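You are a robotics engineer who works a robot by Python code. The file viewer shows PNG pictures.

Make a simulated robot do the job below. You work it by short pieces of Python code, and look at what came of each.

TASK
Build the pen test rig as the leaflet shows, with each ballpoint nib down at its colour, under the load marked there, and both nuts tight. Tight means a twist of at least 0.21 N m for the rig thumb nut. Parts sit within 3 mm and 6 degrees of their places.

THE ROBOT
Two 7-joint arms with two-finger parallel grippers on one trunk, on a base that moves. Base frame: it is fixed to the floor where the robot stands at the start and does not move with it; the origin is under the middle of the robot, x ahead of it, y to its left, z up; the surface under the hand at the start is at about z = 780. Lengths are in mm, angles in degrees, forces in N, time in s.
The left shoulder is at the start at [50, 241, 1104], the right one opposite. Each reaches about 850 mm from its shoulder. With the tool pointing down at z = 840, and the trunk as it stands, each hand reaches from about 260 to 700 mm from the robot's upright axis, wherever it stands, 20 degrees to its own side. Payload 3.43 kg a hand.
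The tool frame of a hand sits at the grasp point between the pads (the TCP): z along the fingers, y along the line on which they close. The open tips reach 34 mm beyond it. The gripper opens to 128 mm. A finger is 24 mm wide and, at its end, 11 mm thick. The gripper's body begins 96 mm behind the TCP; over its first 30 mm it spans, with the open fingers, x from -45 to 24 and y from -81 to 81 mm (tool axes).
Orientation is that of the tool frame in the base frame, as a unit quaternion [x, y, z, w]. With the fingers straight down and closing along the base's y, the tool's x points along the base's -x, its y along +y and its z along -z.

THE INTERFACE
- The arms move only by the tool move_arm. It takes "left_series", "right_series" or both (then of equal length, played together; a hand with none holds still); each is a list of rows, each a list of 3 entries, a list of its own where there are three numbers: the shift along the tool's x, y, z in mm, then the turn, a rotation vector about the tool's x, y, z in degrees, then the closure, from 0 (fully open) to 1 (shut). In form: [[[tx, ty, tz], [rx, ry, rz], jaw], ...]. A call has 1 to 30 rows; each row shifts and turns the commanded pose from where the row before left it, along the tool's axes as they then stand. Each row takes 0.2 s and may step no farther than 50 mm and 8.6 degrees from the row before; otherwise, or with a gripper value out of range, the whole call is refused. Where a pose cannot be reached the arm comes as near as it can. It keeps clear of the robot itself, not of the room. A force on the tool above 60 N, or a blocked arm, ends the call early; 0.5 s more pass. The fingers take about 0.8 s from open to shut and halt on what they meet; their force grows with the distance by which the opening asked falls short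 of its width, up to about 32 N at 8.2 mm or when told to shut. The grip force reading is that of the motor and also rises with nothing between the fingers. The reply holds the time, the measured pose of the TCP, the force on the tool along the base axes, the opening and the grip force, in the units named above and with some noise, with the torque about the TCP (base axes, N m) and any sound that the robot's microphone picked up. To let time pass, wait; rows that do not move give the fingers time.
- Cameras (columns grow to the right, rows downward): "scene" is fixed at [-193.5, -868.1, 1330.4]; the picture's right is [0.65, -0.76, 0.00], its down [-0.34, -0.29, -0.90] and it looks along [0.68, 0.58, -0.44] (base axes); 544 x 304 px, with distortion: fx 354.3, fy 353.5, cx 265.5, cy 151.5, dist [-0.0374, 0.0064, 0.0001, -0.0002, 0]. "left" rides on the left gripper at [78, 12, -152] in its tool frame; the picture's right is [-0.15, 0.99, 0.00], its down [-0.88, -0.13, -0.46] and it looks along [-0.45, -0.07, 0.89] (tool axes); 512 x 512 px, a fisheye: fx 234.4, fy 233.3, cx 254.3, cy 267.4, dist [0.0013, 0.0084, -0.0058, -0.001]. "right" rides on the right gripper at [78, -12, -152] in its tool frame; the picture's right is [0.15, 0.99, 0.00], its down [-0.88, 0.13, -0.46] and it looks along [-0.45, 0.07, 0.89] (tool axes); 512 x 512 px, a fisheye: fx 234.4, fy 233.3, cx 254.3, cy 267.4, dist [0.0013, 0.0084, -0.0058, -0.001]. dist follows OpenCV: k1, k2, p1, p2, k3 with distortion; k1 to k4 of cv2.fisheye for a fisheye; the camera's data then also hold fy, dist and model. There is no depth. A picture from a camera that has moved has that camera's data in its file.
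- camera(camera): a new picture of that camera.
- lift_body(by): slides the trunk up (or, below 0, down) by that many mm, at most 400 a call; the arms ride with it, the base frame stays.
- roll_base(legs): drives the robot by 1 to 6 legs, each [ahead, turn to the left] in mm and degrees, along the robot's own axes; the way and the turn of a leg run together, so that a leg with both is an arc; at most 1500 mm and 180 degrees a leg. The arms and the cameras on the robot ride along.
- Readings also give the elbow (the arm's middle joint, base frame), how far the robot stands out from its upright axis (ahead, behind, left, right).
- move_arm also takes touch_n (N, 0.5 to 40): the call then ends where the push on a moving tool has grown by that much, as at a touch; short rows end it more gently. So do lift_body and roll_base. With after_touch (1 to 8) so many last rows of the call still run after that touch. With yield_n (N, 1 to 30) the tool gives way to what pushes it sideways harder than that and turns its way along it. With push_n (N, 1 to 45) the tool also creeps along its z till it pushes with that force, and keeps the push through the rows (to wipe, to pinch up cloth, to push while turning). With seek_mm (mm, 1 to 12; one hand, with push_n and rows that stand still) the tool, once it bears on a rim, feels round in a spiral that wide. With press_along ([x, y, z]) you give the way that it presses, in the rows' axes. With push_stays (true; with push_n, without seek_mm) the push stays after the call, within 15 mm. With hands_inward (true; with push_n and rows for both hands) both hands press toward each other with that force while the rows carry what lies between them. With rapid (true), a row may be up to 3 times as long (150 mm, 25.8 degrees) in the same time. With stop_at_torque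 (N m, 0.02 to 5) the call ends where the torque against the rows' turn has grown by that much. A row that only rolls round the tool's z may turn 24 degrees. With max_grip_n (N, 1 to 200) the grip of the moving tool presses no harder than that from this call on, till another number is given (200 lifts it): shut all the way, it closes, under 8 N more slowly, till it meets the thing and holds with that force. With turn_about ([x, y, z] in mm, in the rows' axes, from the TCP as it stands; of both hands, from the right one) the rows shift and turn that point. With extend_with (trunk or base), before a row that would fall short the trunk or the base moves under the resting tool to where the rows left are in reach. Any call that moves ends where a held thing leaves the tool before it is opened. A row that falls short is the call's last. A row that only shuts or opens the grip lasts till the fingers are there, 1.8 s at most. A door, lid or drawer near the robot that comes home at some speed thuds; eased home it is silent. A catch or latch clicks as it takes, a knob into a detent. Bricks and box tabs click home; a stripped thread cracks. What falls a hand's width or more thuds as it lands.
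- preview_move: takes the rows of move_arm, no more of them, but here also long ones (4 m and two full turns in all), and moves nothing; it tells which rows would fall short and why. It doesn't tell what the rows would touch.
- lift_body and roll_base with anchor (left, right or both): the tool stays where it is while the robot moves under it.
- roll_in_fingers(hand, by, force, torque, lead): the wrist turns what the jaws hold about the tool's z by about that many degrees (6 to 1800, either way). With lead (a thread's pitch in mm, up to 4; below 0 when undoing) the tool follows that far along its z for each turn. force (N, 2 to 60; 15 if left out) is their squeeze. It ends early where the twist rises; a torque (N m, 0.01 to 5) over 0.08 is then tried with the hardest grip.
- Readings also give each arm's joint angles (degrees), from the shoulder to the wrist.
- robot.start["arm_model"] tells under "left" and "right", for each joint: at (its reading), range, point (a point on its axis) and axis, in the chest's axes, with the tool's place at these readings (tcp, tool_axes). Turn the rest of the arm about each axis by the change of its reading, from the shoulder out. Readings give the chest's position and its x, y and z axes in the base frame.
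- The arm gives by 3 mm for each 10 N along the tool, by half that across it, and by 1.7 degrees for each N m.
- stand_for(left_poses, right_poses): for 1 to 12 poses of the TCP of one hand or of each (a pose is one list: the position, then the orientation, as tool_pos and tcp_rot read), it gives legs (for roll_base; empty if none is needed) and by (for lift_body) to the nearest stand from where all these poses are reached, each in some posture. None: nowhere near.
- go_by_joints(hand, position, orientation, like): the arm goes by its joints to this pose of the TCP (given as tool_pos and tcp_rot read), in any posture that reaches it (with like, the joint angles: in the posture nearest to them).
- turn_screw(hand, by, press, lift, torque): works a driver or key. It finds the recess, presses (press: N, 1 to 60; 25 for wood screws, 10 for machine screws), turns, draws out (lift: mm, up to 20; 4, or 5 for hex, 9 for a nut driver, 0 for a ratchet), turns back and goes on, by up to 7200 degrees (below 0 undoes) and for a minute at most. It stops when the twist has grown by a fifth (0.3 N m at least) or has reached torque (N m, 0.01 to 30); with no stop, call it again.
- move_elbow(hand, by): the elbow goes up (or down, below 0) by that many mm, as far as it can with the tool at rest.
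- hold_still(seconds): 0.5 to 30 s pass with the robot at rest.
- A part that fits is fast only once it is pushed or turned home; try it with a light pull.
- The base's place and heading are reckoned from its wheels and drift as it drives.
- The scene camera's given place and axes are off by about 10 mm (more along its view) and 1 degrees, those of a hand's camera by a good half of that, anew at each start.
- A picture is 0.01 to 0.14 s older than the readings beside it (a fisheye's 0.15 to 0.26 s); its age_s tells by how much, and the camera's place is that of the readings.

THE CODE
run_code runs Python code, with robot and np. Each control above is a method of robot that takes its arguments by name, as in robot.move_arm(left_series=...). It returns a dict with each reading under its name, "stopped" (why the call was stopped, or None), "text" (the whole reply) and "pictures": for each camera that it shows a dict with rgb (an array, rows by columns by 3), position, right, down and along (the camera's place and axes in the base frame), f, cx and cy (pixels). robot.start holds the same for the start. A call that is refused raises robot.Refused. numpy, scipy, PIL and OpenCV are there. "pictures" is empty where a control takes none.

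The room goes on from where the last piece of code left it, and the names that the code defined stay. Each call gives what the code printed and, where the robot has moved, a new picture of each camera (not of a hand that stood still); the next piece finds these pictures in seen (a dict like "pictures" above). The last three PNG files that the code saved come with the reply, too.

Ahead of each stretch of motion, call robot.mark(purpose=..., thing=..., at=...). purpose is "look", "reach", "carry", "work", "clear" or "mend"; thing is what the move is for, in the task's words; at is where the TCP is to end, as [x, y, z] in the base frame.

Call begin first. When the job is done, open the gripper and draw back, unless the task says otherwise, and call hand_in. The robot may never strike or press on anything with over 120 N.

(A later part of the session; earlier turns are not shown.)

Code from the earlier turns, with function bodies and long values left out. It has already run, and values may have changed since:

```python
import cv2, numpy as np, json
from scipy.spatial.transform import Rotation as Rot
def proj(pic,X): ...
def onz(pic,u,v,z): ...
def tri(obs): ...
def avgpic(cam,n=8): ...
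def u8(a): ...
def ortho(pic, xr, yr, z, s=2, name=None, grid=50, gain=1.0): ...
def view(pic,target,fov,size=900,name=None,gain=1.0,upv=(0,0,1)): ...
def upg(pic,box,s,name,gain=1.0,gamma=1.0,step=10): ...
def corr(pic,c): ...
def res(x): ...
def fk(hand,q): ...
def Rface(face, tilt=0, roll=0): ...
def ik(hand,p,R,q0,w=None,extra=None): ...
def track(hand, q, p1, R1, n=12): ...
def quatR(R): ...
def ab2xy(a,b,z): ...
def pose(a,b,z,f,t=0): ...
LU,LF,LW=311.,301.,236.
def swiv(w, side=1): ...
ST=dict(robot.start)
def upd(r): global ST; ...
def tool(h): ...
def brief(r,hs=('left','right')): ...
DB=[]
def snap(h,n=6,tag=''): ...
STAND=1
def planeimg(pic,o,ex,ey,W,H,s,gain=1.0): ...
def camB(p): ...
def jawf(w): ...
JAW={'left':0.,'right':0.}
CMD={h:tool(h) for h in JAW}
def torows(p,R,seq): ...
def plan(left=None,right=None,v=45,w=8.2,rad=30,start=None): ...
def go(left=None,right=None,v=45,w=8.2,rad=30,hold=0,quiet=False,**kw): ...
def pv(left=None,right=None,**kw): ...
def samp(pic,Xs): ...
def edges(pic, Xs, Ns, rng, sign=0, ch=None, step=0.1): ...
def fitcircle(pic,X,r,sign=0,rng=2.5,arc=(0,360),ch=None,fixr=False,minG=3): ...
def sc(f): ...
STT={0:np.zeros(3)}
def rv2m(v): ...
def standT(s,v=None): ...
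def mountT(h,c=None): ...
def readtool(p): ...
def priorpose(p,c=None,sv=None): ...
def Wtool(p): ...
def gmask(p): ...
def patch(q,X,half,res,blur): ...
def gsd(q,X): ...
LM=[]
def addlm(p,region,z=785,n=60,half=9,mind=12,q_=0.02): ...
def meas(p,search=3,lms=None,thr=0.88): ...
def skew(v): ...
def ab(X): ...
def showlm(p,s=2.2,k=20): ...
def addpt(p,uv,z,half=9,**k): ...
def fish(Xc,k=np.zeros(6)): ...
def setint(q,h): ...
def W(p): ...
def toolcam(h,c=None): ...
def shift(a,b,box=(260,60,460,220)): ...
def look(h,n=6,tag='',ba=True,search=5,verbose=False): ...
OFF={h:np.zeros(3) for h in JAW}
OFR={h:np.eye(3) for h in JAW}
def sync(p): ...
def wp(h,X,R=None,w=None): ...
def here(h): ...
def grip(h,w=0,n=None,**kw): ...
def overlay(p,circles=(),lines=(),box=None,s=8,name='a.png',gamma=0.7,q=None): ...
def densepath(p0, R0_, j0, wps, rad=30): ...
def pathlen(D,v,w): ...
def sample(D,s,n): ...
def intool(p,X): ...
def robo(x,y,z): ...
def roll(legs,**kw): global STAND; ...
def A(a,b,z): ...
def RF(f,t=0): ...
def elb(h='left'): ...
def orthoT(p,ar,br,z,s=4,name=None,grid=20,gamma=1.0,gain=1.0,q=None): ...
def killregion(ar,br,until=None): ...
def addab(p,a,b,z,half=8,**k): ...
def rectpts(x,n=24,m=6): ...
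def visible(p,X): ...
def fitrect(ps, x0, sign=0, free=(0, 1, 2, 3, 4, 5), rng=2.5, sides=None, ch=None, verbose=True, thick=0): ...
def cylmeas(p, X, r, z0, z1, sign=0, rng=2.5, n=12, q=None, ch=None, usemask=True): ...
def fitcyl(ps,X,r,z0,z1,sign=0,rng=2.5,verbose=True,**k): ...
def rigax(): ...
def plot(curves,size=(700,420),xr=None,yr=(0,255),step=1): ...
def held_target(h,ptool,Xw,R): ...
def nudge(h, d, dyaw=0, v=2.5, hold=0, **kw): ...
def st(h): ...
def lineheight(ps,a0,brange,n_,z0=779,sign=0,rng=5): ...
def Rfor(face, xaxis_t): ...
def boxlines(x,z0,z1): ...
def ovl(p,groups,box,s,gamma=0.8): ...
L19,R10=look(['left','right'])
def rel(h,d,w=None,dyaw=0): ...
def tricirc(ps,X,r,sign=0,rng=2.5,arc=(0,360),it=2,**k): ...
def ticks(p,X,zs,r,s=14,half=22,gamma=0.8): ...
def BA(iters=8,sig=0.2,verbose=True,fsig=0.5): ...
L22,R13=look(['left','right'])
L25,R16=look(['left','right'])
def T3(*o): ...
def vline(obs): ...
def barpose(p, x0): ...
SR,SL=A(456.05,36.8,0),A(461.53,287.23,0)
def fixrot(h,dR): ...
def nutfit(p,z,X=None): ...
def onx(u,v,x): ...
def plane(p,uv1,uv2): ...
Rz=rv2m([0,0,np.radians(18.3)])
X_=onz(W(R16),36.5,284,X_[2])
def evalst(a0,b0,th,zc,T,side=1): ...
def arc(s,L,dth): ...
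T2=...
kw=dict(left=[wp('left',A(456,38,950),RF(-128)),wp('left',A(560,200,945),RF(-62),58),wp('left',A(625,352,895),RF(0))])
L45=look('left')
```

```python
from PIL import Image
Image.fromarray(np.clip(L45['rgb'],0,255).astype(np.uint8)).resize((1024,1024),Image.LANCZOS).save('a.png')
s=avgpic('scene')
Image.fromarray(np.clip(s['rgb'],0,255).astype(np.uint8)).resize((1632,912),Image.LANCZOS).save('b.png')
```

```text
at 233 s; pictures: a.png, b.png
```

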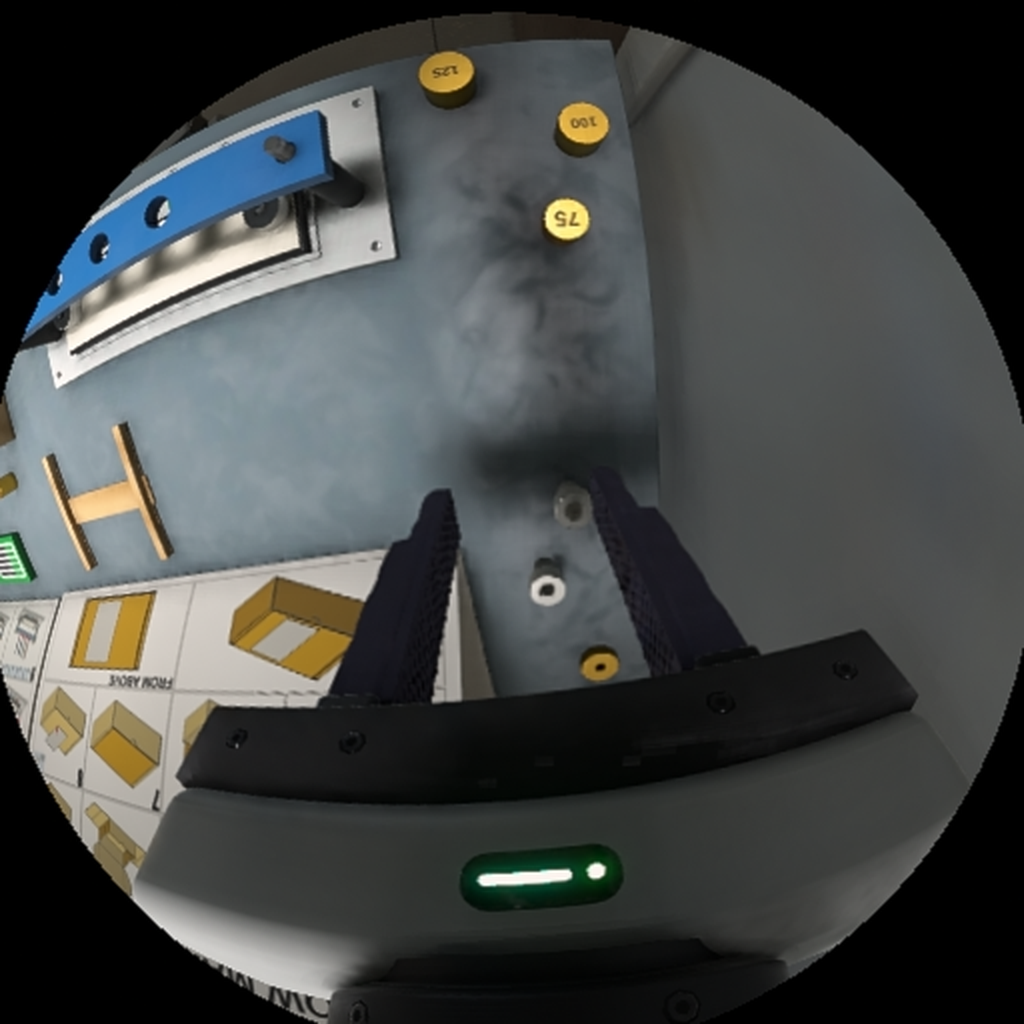

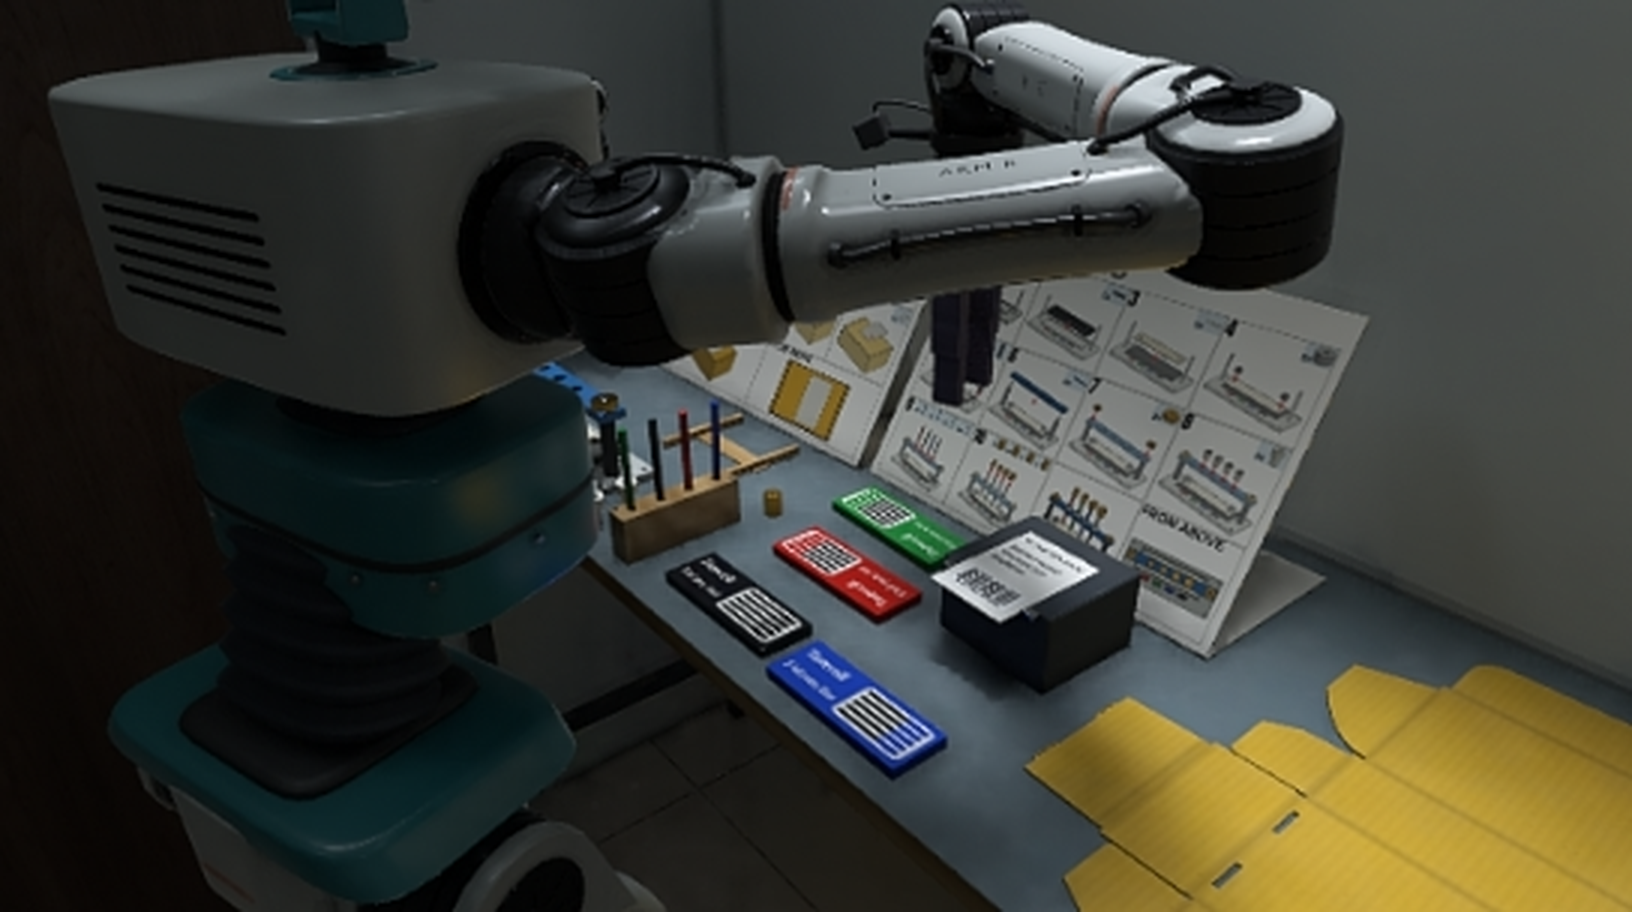

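```python
for nm,X,r in [('C',A(658.2,379.4,808),11),('D',A(707,358,808),11),('N',A(798.1,390.2,788.4),15),('75',A(500,394,803),14)]:
    print(nm,proj(W(L45),X).round(1))
n0=len(LM)
addab(L45,500,394,803,half=9);addab(L45,446,410,803,half=10);addab(L45,403,348,803,half=10);addab(L45,707,358,808,half=8);addab(L45,798.1,390.2,788.4,half=9)
robot.mark(purpose='reach',thing='second thumb nut',at=list(tool('left')[0]))
p0,R0=tool('left');pre=(p0.copy(),R0.copy(),OFF['left'].copy(),OFR['left'].copy(),CMD['left'])
r=roll([[70,-33]],anchor='left')
print(tool('left')[0]-p0,np.degrees(Rot.from_matrix(tool('left')[1]@R0.T).as_rotvec()))
CMD['left']=tool('left');OFF['left']=np.zeros(3);OFR['left']=np.eye(3)
L46=look('left',search=14,verbose=True);sync(L46);elb()
```

```text
C [286.9 255.3]
D [272.8 293.9]
N [299.4 333. ]
75 [281.8 107.7]
t 238.7 stopped None | 
 left pos [680.3, 235.3, 895.1] F [0.7, 0.2, -0.4] T [-0.01, 0.01, 0.01] w 57.5 gf 0.0 q [65.0, 106.0, -78.6, 95.7, 95.6, -76.7, 3.9] el [392.1, 286.4, 1196.7]
 right pos [388.3, -636.6, 1008.7] F [-0.1, 0.1, -0.2] T [-0.01, 0.02, 0.01] w 40.3 gf 0.1 q [110.3, 67.9, -97.7, 120.2, -77.8, 96.0, -33.9] el [118.7, -757.1, 1210.1]
  base [173.2, -208.3, -24.8] chest z 1166.5
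[ 3.9 -4.8 -1. ] [-0.13464119 -0.2182906  -0.57053487]
pic 64 landmarks 6; obs 1506 lms 130 med err 0.123 >0.6: 69 {'left': array([-7.2 , -1.25,  2.46, -0.03,  0.31,  0.14]), 'right': array([-0.46, -0.99, -4.16,  0.19, -0.13,  0.1 ])} {0: array([ 0.51,  0.27, -0.02]), 1: array([ 0.27,  2.47, -0.5 ]), 2: array([ 0.56,  2.17, -0.59]), 3: array([ 0.76,  4.1 , -0.7 ])}
pose-prior [ 0.  0. -0.] [ 0.    0.01 -0.  ]
sync left tool ab [631.68 348.59 894.96] off [-0.05 -1.03 -0.14] [ 0.07  0.17 -0.09]
elbow ab [ 339.  352. 1197.]
at 239 s; pictures: scene, right, left
```

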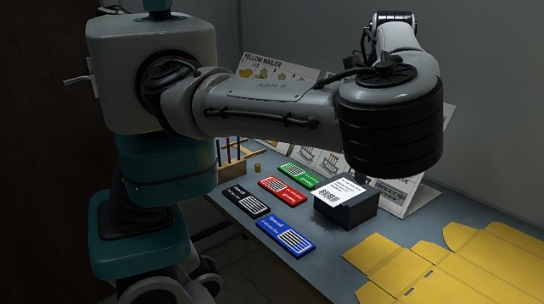

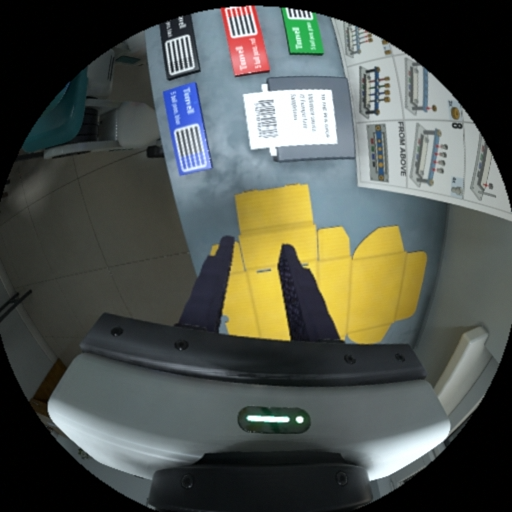

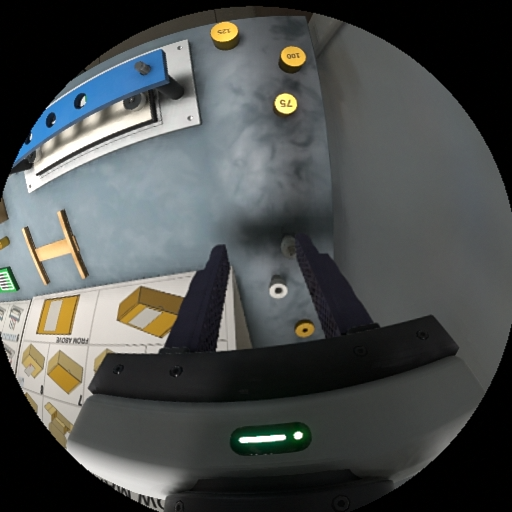

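```python
path=[wp('left',A(680,381,880),RF(0),56),wp('left',A(790,381,866),RF(0),56),wp('left',A(798,381,842),RF(0),56)]
pv(left=path,v=35)
im=overlay(L46,circles=[(A(798.1,390.2,788.4),15),(A(707,358,808),11),(A(658.2,379.4,808),11)],lines=[(A(673,307,778),A(828,307,1042)),(A(412,468,778),A(915,455,778))],box=(200,200,380,380),s=5)
f=fitcircle(W(L46),A(798.1,390.2,788.4),15,-1,3,ch=(0.8,0.3,-0.9));print(ab(f['X']),f['r']*2)
```

```text
every row is in reach
[797.92835073 391.12373824 788.4       ] 28.491615598017987
at 239 s; pictures: scene, a.png
```

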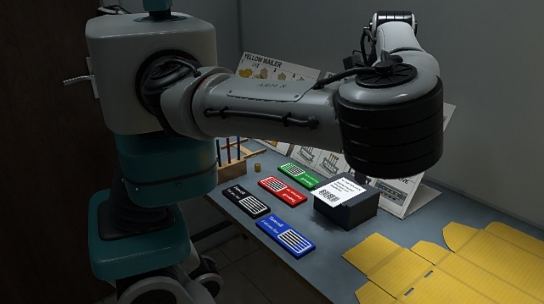

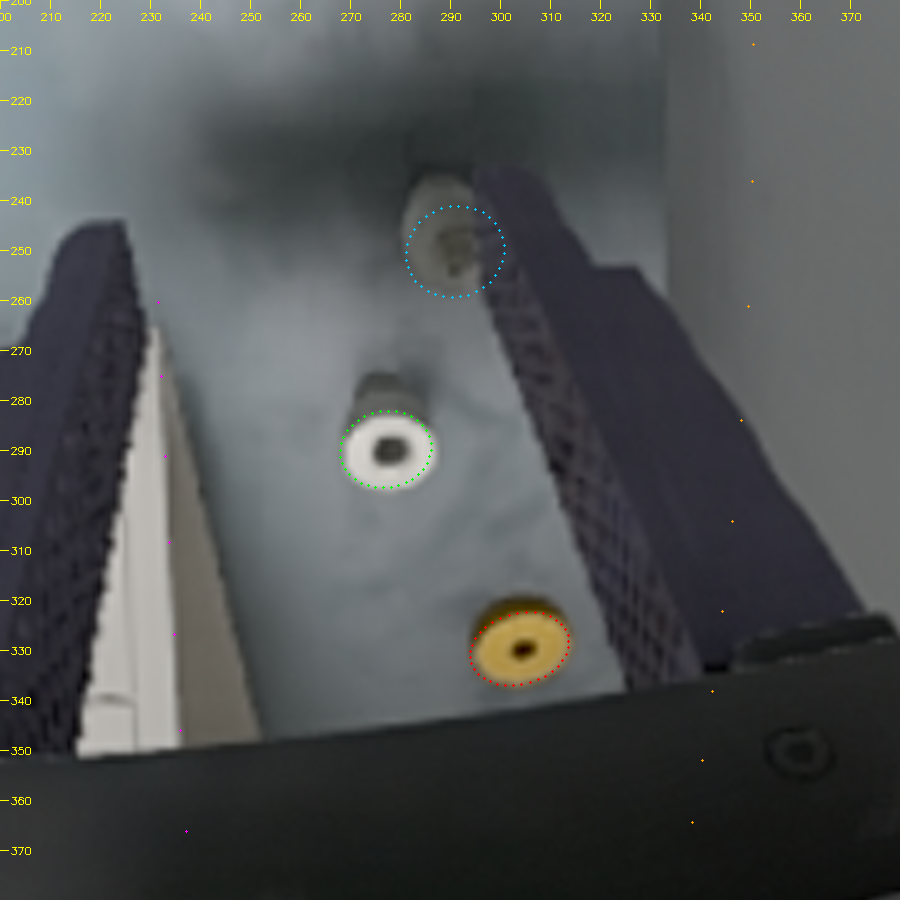

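```python
robot.mark(purpose='reach',thing='second thumb nut',at=list(path[-1][0]))
r=go(left=path,v=25,rad=20,touch_n=8)
L47=look('left',search=6);sync(L47);elb()
f,g=nutfit(L47,788.4,A(798,391,788.4))
overlay(L47,circles=[(f['X'],f['r']),(g['X'],g['r'])],s=6);
```

```text
left err [-1.9  -0.83 -0.64] [ 0.29  0.03 -0.12] rows 9
t 247.3 stopped None | 
 left pos [847.8, 238.7, 841.5] F [0.1, -0.2, 0.0] T [-0.01, 0.01, -0.01] w 55.8 gf 0.1 q [68.3, 66.7, -71.9, 36.6, 86.4, -81.9, -16.0] el [556.5, 186.4, 1119.5]
 left joints allow a turn about the tool's z of: [150.0, -180.0] base [173.2, -208.3, -24.8] chest z 1166.6
pic 65 landmarks 0; pose-prior [0. 0. 0.] [-0. -0.  0.]
sync left tool ab [796.27 380.63 841.99] off [-1.8  -1.14 -0.16] [ 0.31  0.03 -0.12]
elbow ab [ 518.  281. 1119.]
hole [798.22 391.6  788.4 ] d 8.27 [-1.87 10.73 53.64] rim d 28.57 [-1.88 10.83 53.64]
at 248 s; pictures: scene, left, a.png
```

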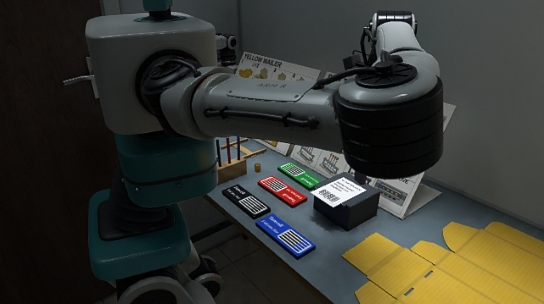

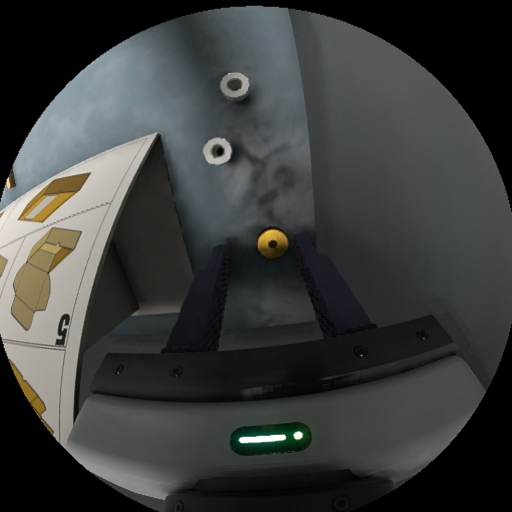

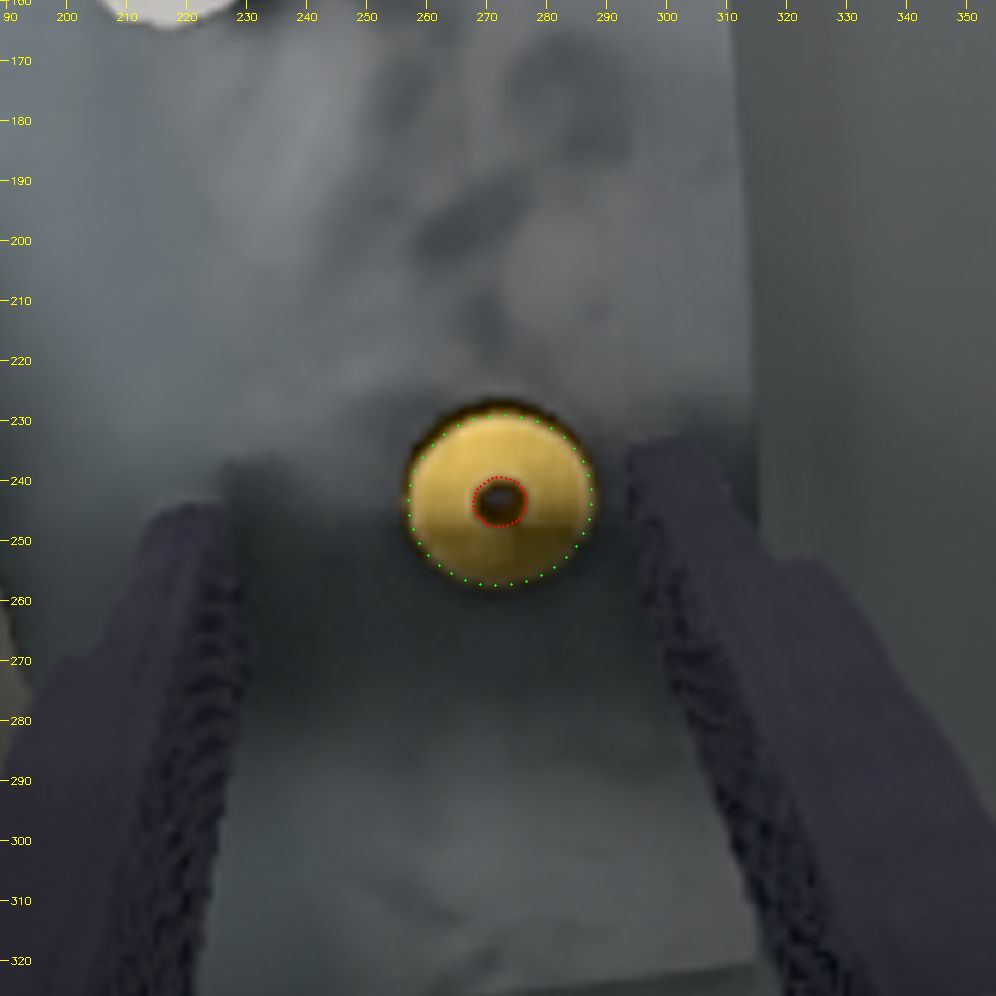

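```python
w=[rel('left',(1.0,3,-12)),rel('left',(1.0,3,-25.4))]
robot.mark(purpose='reach',thing='second thumb nut',at=list(w[-1][0]))
r=go(left=w,v=8,rad=5,touch_n=5)
L48=look('left',search=6);sync(L48)
f,g=nutfit(L48,788.4,A(798,391,788.4))
overlay(L48,circles=[(f['X'],f['r']),(g['X'],g['r'])],s=6);
upg(L47,(190,60,270,180),8,'b.png',gamma=0.8);
```

```text
left err [-1.59 -0.82 -0.54] [ 0.29  0.03 -0.13] rows 5
t 249.6 stopped None | 
 left pos [849.6, 241.5, 816.2] F [0.1, 0.2, 0.2] T [0.05, 0.03, 0.0] w 55.8 gf 0.1 q [65.8, 63.5, -71.3, 30.6, 87.2, -79.2, -19.3] el [564.2, 172.7, 1110.0]
 left joints allow a turn about the tool's z of: [150.0, -190.0] base [173.2, -208.3, -24.8] chest z 1166.5
pic 66 landmarks 0; pose-prior [ 0.  0. -0.] [-0. -0. -0.]
sync left tool ab [797.87 384.6  815.89] off [-1.04 -0.29 -0.85] [ 0.28  0.04 -0.14]
hole [798.83 391.95 788.4 ] d 8.21 [-0.92  7.24 27.52] rim d 28.39 [-0.92  7.32 27.52]
at 250 s; pictures: scene, left, a.png, b.png
```

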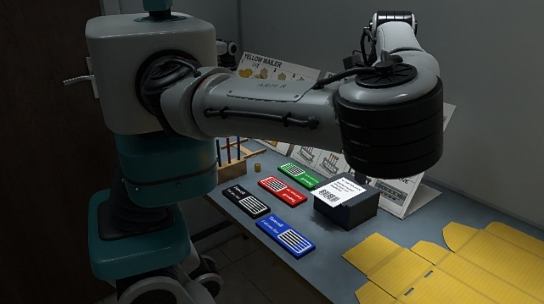

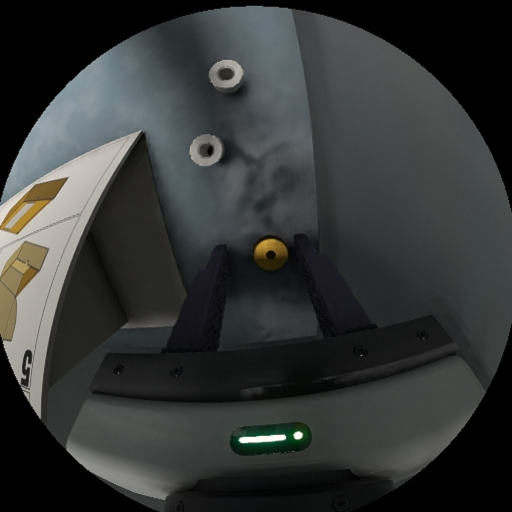

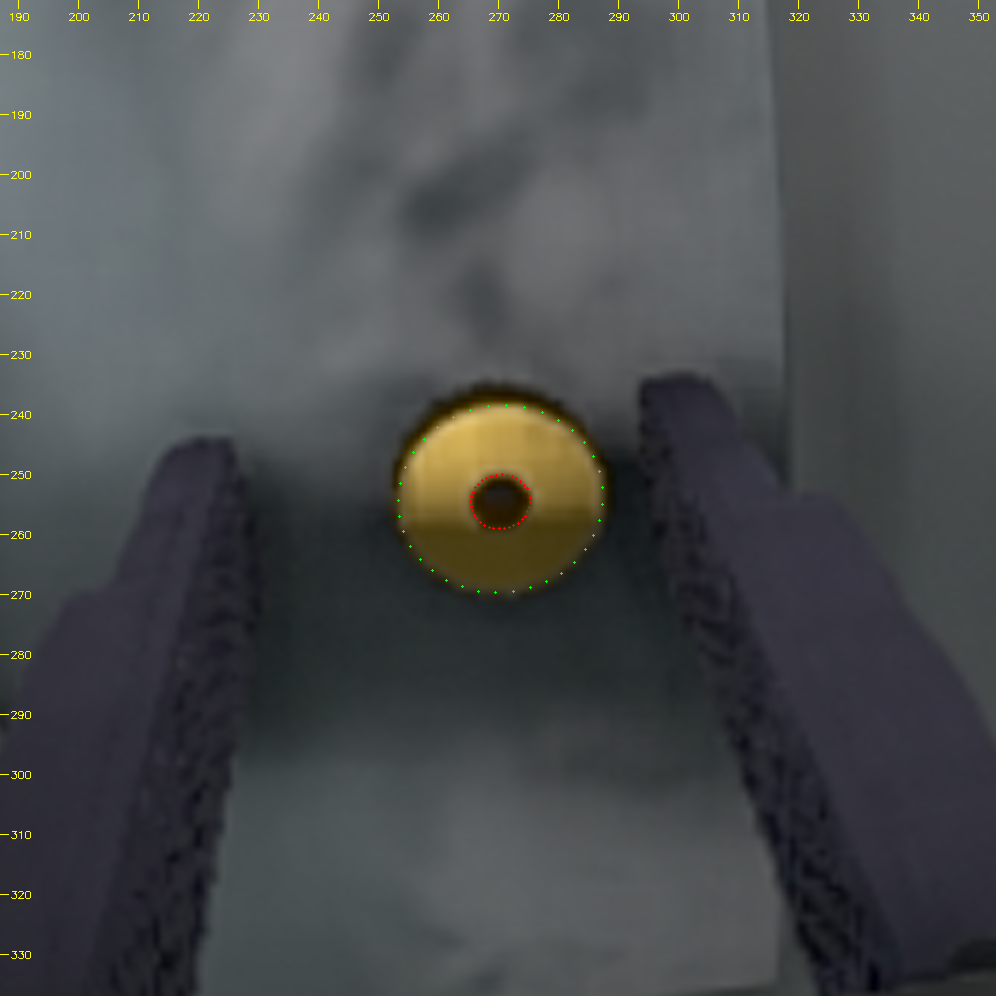

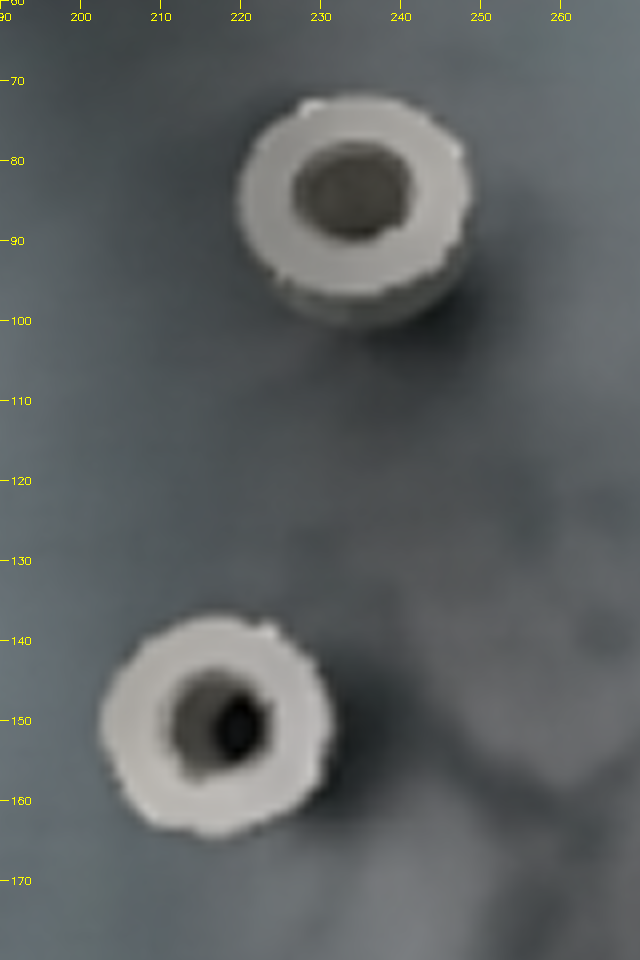

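```python
r=go(left=[rel('left',(1.2,1.0,0),56)],v=2.5,quiet=True)
grip('left',0,15)
L49=look('left',search=6);st('left')
t,R=Wtool(L49)
f,g=nutfit(L49,(t+R@[0,0,27.9])[2])
overlay(L49,circles=[(f['X'],f['r']),(g['X'],g['r'])],s=6);
# nut 1 as it was held, for comparison
for p in DB[-22:-4]:
    if p['hand']=='left' and 26<p['w']<31:
        t,R=Wtool(p);print(p['id'],p['w'],end=' ');nutfit(p,(t+R@[0,0,27.9])[2])
```

```text
t 252.6 stopped None | 
 left pos [852.0, 242.0, 817.4] F [-0.4, 0.6, 1.0] T [0.0, -0.01, 0.01] w 29.1 gf 12.4 q [66.3, 62.5, -71.2, 28.6, 86.9, -79.3, -20.4] el [567.8, 166.3, 1110.4]
 left joints allow a turn about the tool's z of: [150.0, -190.0] base [173.2, -208.3, -24.8] chest z 1166.6
pic 67 landmarks 0; pose-prior [0. 0. 0.] [-0. -0.  0.]
left z 817.3 meanF [0.04, 0.1, 0.27] T [0.0, 0.0, 0.01] w 29.1 gf 12.2 stopped None
hole [799.46 384.47 788.13] d 8.57 [ 0.22 -0.13 27.9 ] rim d 28.92 [ 0.3  -0.02 27.9 ]
50 29.3 Traceback (most recent call last):
  File "code94", line 10, in <module>
    t,R=Wtool(p);print(p['id'],p['w'],end=' ');nutfit(p,(t+R@[0,0,27.9])[2])
                                               ~~~~~~^^^^^^^^^^^^^^^^^^^^^^^
  File "code74", line 7, in nutfit
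    q=W(p);X=Wtool(p)[0] if X is None else X;f=fitcircle(q,np.r_[X[:2],z],4,1,2.8);g=fitcircle(q,f['X'],14.5,-1,1.5,arc=[(30,130),(215,305)],ch=(0.8,0.3,-0.9));print('hole',ab(f['X']).round(2),'d %.2f'%(2*f['r']),intool(p,f['X']).round(2),'rim d %.2f'%(2*g['r']),intool(p,g['X']).round(2));return f,g
                                                                                                 ~^^^^^
TypeError: 'NoneType' object is not subscriptable
at 253 s; pictures: scene, left, a.png
```

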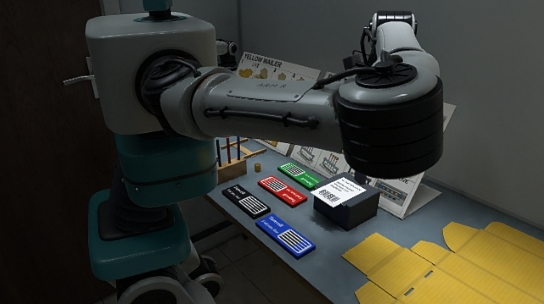

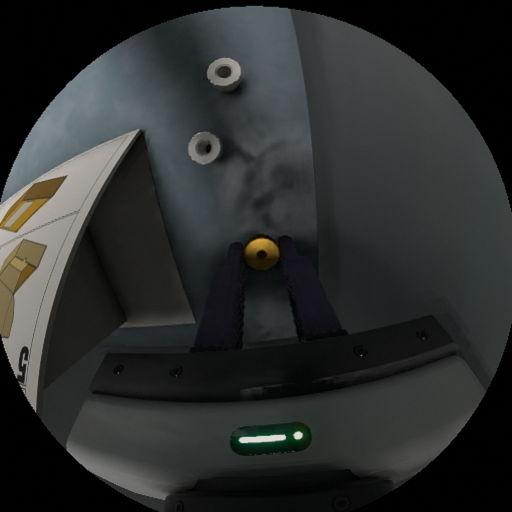

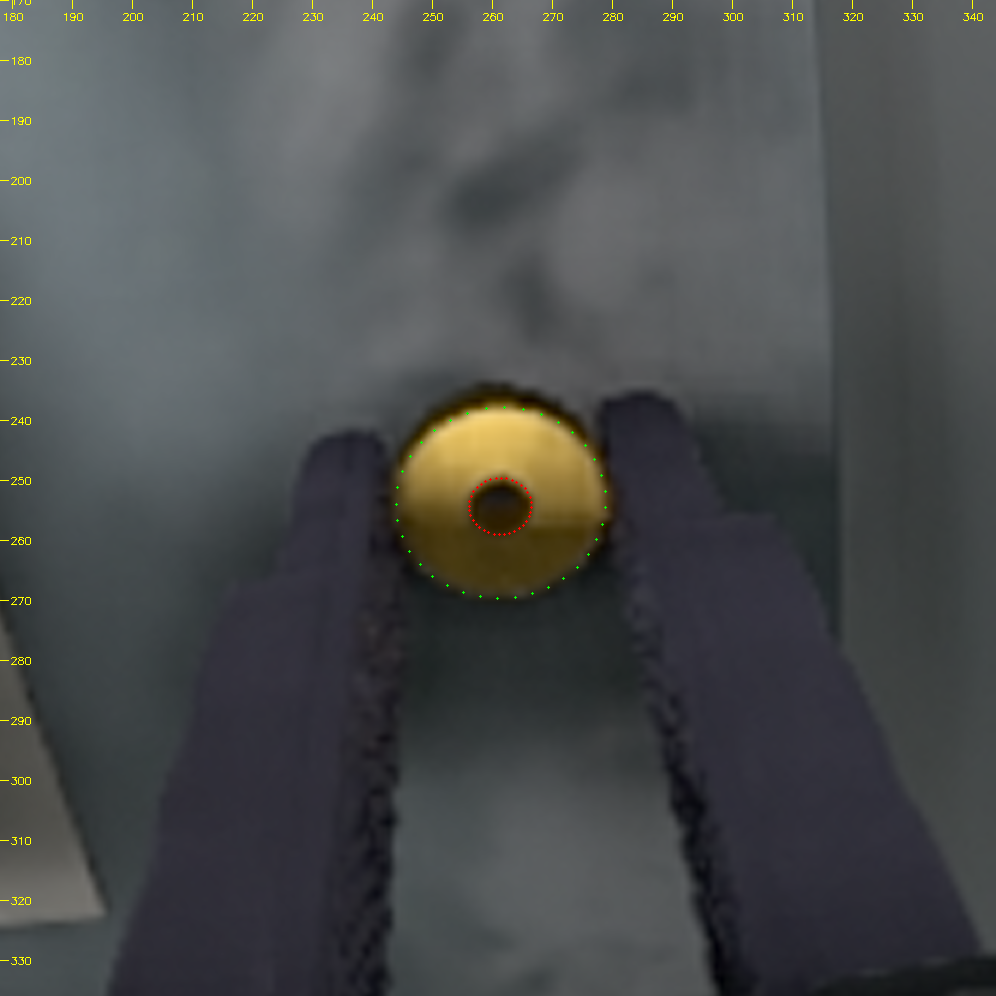

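```python
for p in DB[-22:]:
    if p['hand']=='left' and 26<p['w']<31:
        t,R=Wtool(p);print(p['id'],p['w'],ab(t).round(1),end=' ')
        try: nutfit(p,(t+R@[0,0,27.9])[2],t+R@[0,0,27.9])
        except Exception as e: print('x')
Rs,ts=standT(STAND);bx=ST['robot x, y, heading'];B_=ab(Rs@np.array([bx[0],bx[1],0])+ts);print(B_,bx[2]+STT[STAND][2]+10.3)
T={'SL':(461.5,287.2,915),'h1':(460,222,905),'h4':(457,102,905),'C':(658,379,830),'D':(707,358,830),'A':(401,-21,830),'pen':(399,-102,915),'penb':(499,-102,915),'w50':(552,-127,825),'w75':(500,394,825),'w100':(446,410,825),'w125':(403,348,825)}
for L,d in [(0,0),(-21,10),(-35,16.5),(-50,23),(-70,33)]:
    s=arc((B_[0],B_[1],-15.2),L,d);print(L,d,np.round(s),evalst(*s,1165,T))
```

```text
50 29.3 [631.9  26.7 822.3] x
51 29.3 [458.7 160.9 926.3] x
52 29.3 [459.  161.8 920.5] x
53 29.3 [458.4 161.3 894.5] x
57 29.4 [568.6 380.7 816.1] hole [568.58 380.58 788.15] d 8.36 [ 0.16 -0.04 27.9 ] rim d 28.39 [ 0.25 -0.09 27.9 ]
58 29.4 [455.4  39.8 925.4] hole [455.44  39.62 897.47] d 8.32 [ 0.15 -0.05 27.9 ] rim d 31.30 [ 2.07  0.02 27.9 ]
59 29.4 [455.7  36.5 923.1] hole [455.7   36.34 895.15] d 8.45 [ 0.23 -0.03 27.9 ] rim d 31.31 [ 2.06  0.   27.9 ]
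60 29.3 [456.1  36.7 913.6] hole [456.15  36.72 885.69] d 8.94 [ 0.09 -0.03 27.9 ] rim d 31.19 [ 1.84  0.07 27.89]
67 29.1 [799.6 384.5 816. ] hole [799.46 384.47 788.13] d 8.57 [ 0.22 -0.13 27.9 ] rim d 28.92 [ 0.3  -0.02 27.9 ]
[ 205.51925556 -172.32999605    0.        ] -15.19835476037451
0 0 [ 206. -172.  -15.] SL:280 w102 e317@164 j2 45 | h1:227 w99 e326@180 j2 48 | h4:152 w78 e357@299 j2 71 | C:486 w24 e353@370 j2 85 | D:508 w42 e340@415 j2 85 | A:146 w75 e265@454 j2 55 | pen:170 w120 e99@618 j2 24 | penb:235 w87 e182@595 j2 41 | w50:310 w93 e172@575 j2 37 | w75:405 w129 e345@243 j2 61 | w100:398 w120 e331@219 j2 57 | w125:329 w81 e311@213 j2 52
-21 10 [ 185. -169.   -5.] SL:301 w90 e366@171 j2 68 | h1:257 w81 e372@200 j2 74 | h4:204 w39 e370@321 j2 82 | C:518 w81 e356@366 j2 73 | D:545 w102 e332@413 j2 63 | A:195 w84 e274@444 j2 46 | pen:221 w117 e156@553 j2 21 | penb:295 w96 e196@538 j2 29 | w50:368 w105 e173@534 j2 24 | w75:420 w90 e375@223 j2 78 | w100:405 w114 e366@183 j2 70 | w125:333 w108 e353@155 j2 62
-35 16.5 [ 171. -168.    1.] SL:325 w45 e382@176 j2 84 | h1:286 w3 e384@208 j2 89 | h4:244 w54 e367@316 j2 69 | C:546 w108 e343@365 j2 58 | D:576 w123 e308@416 j2 47 | A:230 w90 e279@422 j2 40 | pen:254 w117 e178@507 j2 18 | penb:334 w105 e198@500 j2 22 | w50:405 w114 e168@498 j2 16 | w75:440 w9 e384@217 j2 88 | w100:420 w39 e381@174 j2 82 | w125:347 w96 e372@141 j2 75
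-50 23 [ 156. -169.    8.] SL:357 w45 e387@178 j2 81 | h1:322 w51 e385@208 j2 75 | h4:286 w66 e359@301 j2 57 | C:580 w129 e313@370 j2 41 | D:far | A:267 w96 e279@388 j2 33 | pen:288 w114 e192@460 j2 14 | penb:372 w111 e196@459 j2 14 | w50:442 w123 e159@463 j2 7 | w75:467 w78 e384@213 j2 74 | w100:443 w45 e387@164 j2 84 | w125:370 w9 e383@130 j2 88
-70 33 [ 137. -174.   18.] SL:412 w69 e375@173 j2 60 | h1:381 w72 e369@198 j2 55 | h4:348 w81 e337@269 j2 41 | C:far | D:far | A:320 w108 e271@334 j2 23 | pen:336 w111 e198@393 j2 6 | penb:425 w111 e182@400 j2 3 | w50:494 w126 e134@406 j2 -5 | w75:516 w114 e364@210 j2 53 | w100:488 w99 e377@160 j2 63 | w125:416 w84 e381@119 j2 70
at 253 s; pictures: none, as the robot has not moved
```

```python
sync(L49)
out=[wp('left',A(797,383,868),RF(0)),wp('left',A(680,381,885),RF(0)),wp('left',A(620,365,905),RF(0))]
for face in (0,-45,45,90):
    print('face',face)
    pv(left=out+[wp('left',A(461.5,287.2,945),RF(face)),wp('left',A(461.5,287.2,905),RF(face))])
    pv(left=out+[wp('left',A(461.5,287.2,945),RF(face)),wp('left',A(459,182,930),RF(face)),wp('left',A(459,182,900),RF(face))])
print({k:v for k,v in robot.start['arm_model']['left'].items() if k!='joints'} if isinstance(robot.start['arm_model']['left'],dict) else '')
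print(LU,LF,LW)
```

```text
sync left tool ab [799.65 384.51 816.03] off [-0.65 -1.46 -0.71] [ 0.25  0.07 -0.21]
face 0
every row is in reach
left hand would fall short: row 12, 13 (row 12: joint 4 at its end (1 is at the shoulder); short by 10.0 mm and 0.0 degrees; the last pose is in reach with the trunk moved by -150.0 mm; with extend_with the robot looks for a place from which the rows are in reach)
face -45
every row is in reach
left hand would fall short: row 13, 14 (row 13: joint 4 at its end (1 is at the shoulder); short by 8.0 mm and 0.0 degrees; the last pose is in reach with the trunk moved by -150.0 mm; with extend_with the robot looks for a place from which the rows are in reach)
face 45
every row is in reach
left hand would fall short: row 13, 14 (row 13: joint 4 at its end (1 is at the shoulder); short by 8.0 mm and 0.0 degrees; the last pose is in reach with the trunk moved by -150.0 mm; with extend_with the robot looks for a place from which the rows are in reach)
face 90
every row is in reach
left hand would fall short: row 19, 20 (row 19: joint 4 at its end (1 is at the shoulder); short by 9.0 mm and 0.0 degrees; the last pose is in reach with the trunk moved by -150.0 mm; with extend_with the robot looks for a place from which the rows are in reach)
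{'at': [108.86, 21.69, -77.18, 72.0, 101.66, -113.78, 54.79], 'range': [[-66.0, 170.0], [-23.0, 147.0], [-147.0, 147.0], [2.0, 144.0], [-164.0, 164.0], [-115.0, 115.0], [-172.0, 172.0]], 'point': [[50.0, 176.8, 0.0], [50.0, 241.2, 0.0], [131.8, 275.5, 27.9], [328.0, 337.6, 99.6], [393.7, 278.5, 142.1], [501.4, 126.0, 224.3], [501.4, 126.0, 169.3]], 'axis': [[0.0, -1.0, 0.0], [-0.3232, 0.0, 0.9463], [-0.8793, -0.3695, -0.3004], [0.3928, -0.2062, -0.8962], [-0.5278, 0.7475, -0.4033], [-0.8169, -0.5767, 0.0001], [0.0001, 0.0001, 1.0]], 'slides': [False, False, False, False, False, False, False], 'tcp': [501.4, 125.9, -11.7], 'tool_axes': [[-1.0, -0.0002, 0.0001], [-0.0002, 1.0, -0.0001], [-0.0001, -0.0001, -1.0]]}
311.0 301.0 236.0
at 253 s; pictures: scene
```

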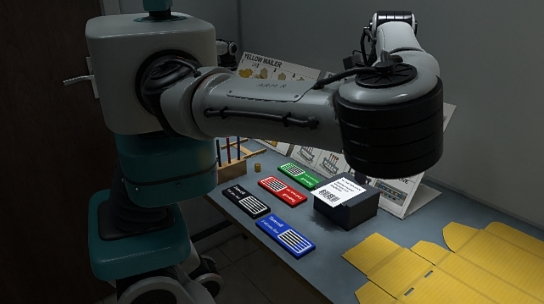

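```python
T={'p':(625,352,895),'q':(600,340,925),'r':(580,330,930)}
for L,d in [(0,0),(-21,10),(-35,16.5),(-50,23),(-70,33)]:
    s=arc((B_[0],B_[1],-15.2),L,d);print(L,d,np.round(s),evalst(*s,1165,T))
path=[rel('left',(0,-1,20)),wp('left',A(790,382,870),RF(0)),wp('left',A(680,381,885),RF(0)),wp('left',A(600,340,925),RF(0))]
robot.mark(purpose='carry',thing='second thumb nut',at=list(path[-1][0]))
r=go(left=path,v=20,rad=20);elb()
```

```text
0 0 [ 206. -172.  -15.] p:434 w90 e357@325 j2 76 | q:407 w93 e357@299 j2 71 | r:386 w96 e355@280 j2 67
-21 10 [ 185. -169.   -5.] p:467 w54 e369@325 j2 82 | q:438 w33 e374@301 j2 86 | r:416 w12 e376@282 j2 89
-35 16.5 [ 171. -168.    1.] p:496 w84 e364@325 j2 67 | q:467 w66 e372@300 j2 72 | r:445 w54 e377@282 j2 76
-50 23 [ 156. -169.    8.] p:530 w108 e347@325 j2 52 | q:501 w84 e360@299 j2 58 | r:479 w75 e367@281 j2 61
-70 33 [ 137. -174.   18.] p:587 w138 e289@331 j2 26 | q:558 w135 e317@299 j2 34 | r:536 w102 e332@279 j2 39
left err [-1.36 -0.22 -0.01] [ 0.15  0.31 -0.36] rows 15
t 256.6 stopped None | 
 left pos [646.9, 232.3, 925.7] F [-0.5, -0.6, -0.8] T [-0.01, -0.02, 0.04] w 29.1 gf 12.8 q [66.7, 112.8, -76.5, 103.4, 96.9, -80.2, 6.1] el [359.3, 295.0, 1209.7]
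 left joints allow a turn about the tool's z of: [170.0, -160.0] base [173.2, -208.3, -24.8] chest z 1166.9
elbow ab [ 305.  355. 1210.]
at 257 s; pictures: scene, left
```

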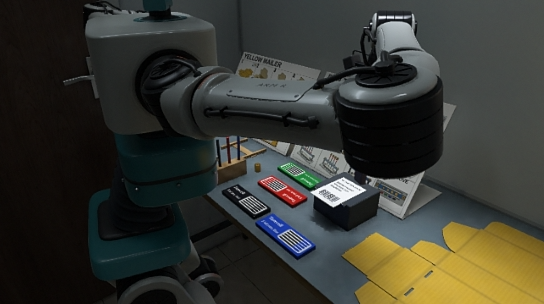

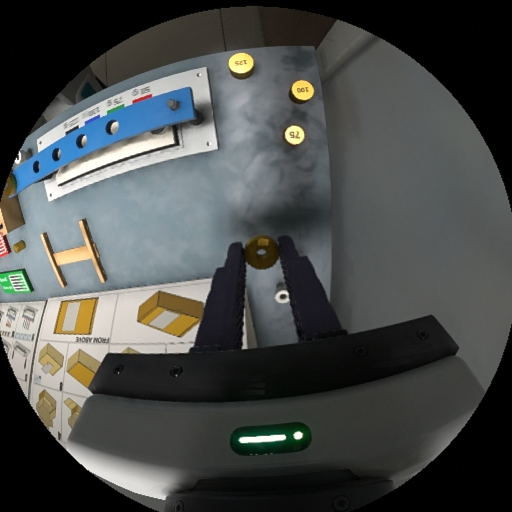

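```python
L50=look('left',search=8)
robot.mark(purpose='carry',thing='second thumb nut',at=list(tool('left')[0]))
p0,R0=tool('left')
r=roll([[-70,33]],anchor='left')
print(tool('left')[0]-p0,np.degrees(Rot.from_matrix(tool('left')[1]@R0.T).as_rotvec()))
CMD['left']=tool('left');OFF['left']=np.zeros(3);OFR['left']=np.eye(3)
L51=look('left',search=14,verbose=True);sync(L51);elb()
Rs,ts=standT(STAND);bx=ST['robot x, y, heading'];B_=ab(Rs@np.array([bx[0],bx[1],0])+ts);print(B_,bx[2]+STT[STAND][2]+10.3)
```

```text
pic 68 landmarks 10; pose-prior [ 0.14 -0.18  0.32] [-0.04 -0.01 -0.01]
t 262.7 stopped None | 
 left pos [644.1, 237.9, 925.9] F [0.4, -0.5, -0.8] T [-0.01, -0.04, -0.02] w 29.1 gf 12.9 q [80.3, 36.6, -69.5, 54.5, 75.0, -97.3, -2.0] el [346.2, 254.8, 1129.8]
 right pos [520.2, -436.6, 1008.8] F [-0.3, -0.3, 0.1] T [0.02, -0.01, -0.02] w 40.3 gf 0.0 q [109.7, 67.7, -96.9, 120.0, -77.9, 96.4, -34.0] el [358.9, -688.0, 1209.4]
  base [103.9, -198.9, 8.7] chest z 1166.3
[-2.8  5.5  0.1] [ 0.09687821 -0.23732296  1.03745673]
pic 69 landmarks 9; obs 1525 lms 130 med err 0.123 >0.6: 71 {'left': array([-7.2 , -1.25,  2.46, -0.03,  0.31,  0.13]), 'right': array([-0.46, -0.99, -4.16,  0.19, -0.13,  0.1 ])} {0: array([ 0.51,  0.28, -0.02]), 1: array([ 0.26,  2.48, -0.5 ]), 2: array([ 0.55,  2.17, -0.59]), 3: array([ 0.8 ,  4.09, -0.77]), 4: array([ 0.62,  4.59, -0.66])}
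pose-prior [0.   0.   0.33] [-0.02 -0.   -0.  ]
sync left tool ab [595.02 346.01 926.03] off [-0.11 -1.02  0.13] [-0.03  0.02 -0.02]
elbow ab [ 297.  311. 1128.]
[ 135.53082519 -174.061731      0.        ] 18.34031706803549
at 263 s; pictures: scene, right, left
```

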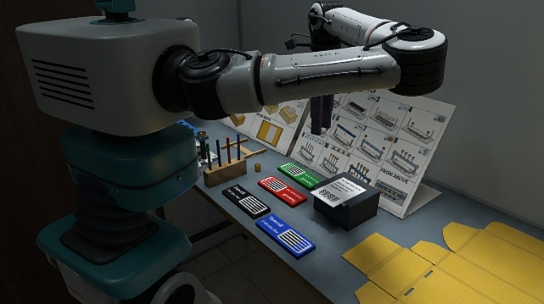

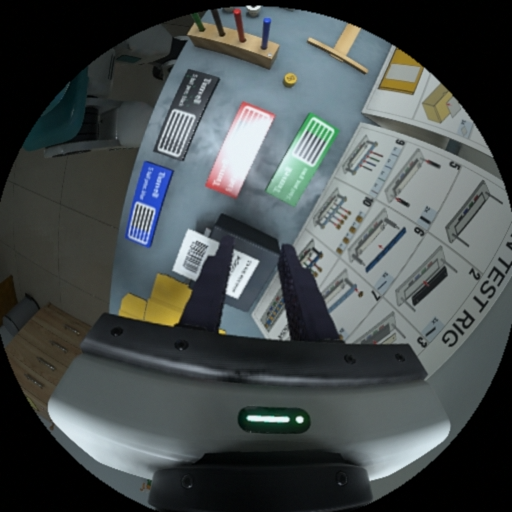

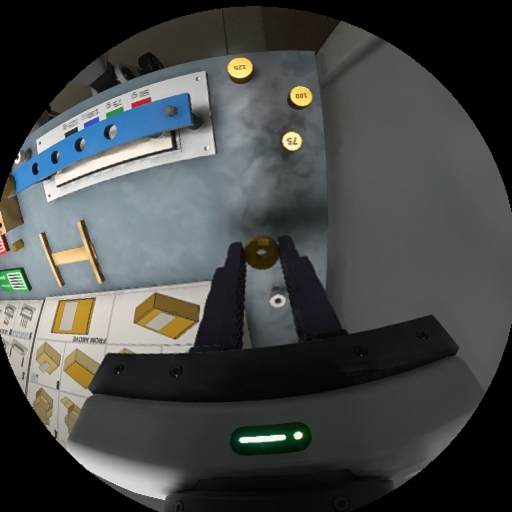

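```python
print(ab(SL) if np.ndim(SL) and len(SL)==3 else SL)
path=[wp('left',A(475,292,950),RF(0)),wp('left',A(461.53,287.23,943),RF(0)),wp('left',A(461.53,287.23,925.6),RF(0))]
robot.mark(purpose='carry',thing='second thumb nut',at=list(path[-1][0]))
r=go(left=path,v=20,rad=10);elb()
L52=look('left',search=5);sync(L52)
t,R=Wtool(L52);f,g=nutfit(L52,(t+R@[0,0,27.9])[2],t+R@[0,0,27.9])
overlay(L52,circles=[(f['X'],f['r']),(A(461.53,287.23,884.5),4),(A(461.53,287.23,870.4),4.6)],s=10);
```

```text
[461.53 287.23   0.  ]
left err [-0.05 -1.2   0.63] [-0.36  0.16 -0.13] rows 10
t 265.6 stopped None | 
 left pos [502.6, 201.1, 926.1] F [0.7, -0.5, -0.3] T [-0.04, -0.02, -0.01] w 29.1 gf 12.2 q [70.0, 61.1, -65.2, 101.7, 82.4, -98.9, 19.5] el [233.5, 332.2, 1122.8]
 left joints allow a turn about the tool's z of: [190.0, -150.0] base [103.9, -198.9, 8.7] chest z 1167.5
elbow ab [ 174.  371. 1123.]
pic 70 landmarks 26; pose-prior [-0.26 -0.02  0.33] [-0.02  0.01  0.02]
sync left tool ab [460.71 286.72 926.6 ] off [-0.49 -1.21  1.12] [-0.28  0.15 -0.09]
hole [460.42 286.53 898.7 ] d 8.49 [ 0.24 -0.05 27.9 ] rim d 29.04 [ 3.08 -0.13 27.91]
at 266 s; pictures: scene, left, a.png
```

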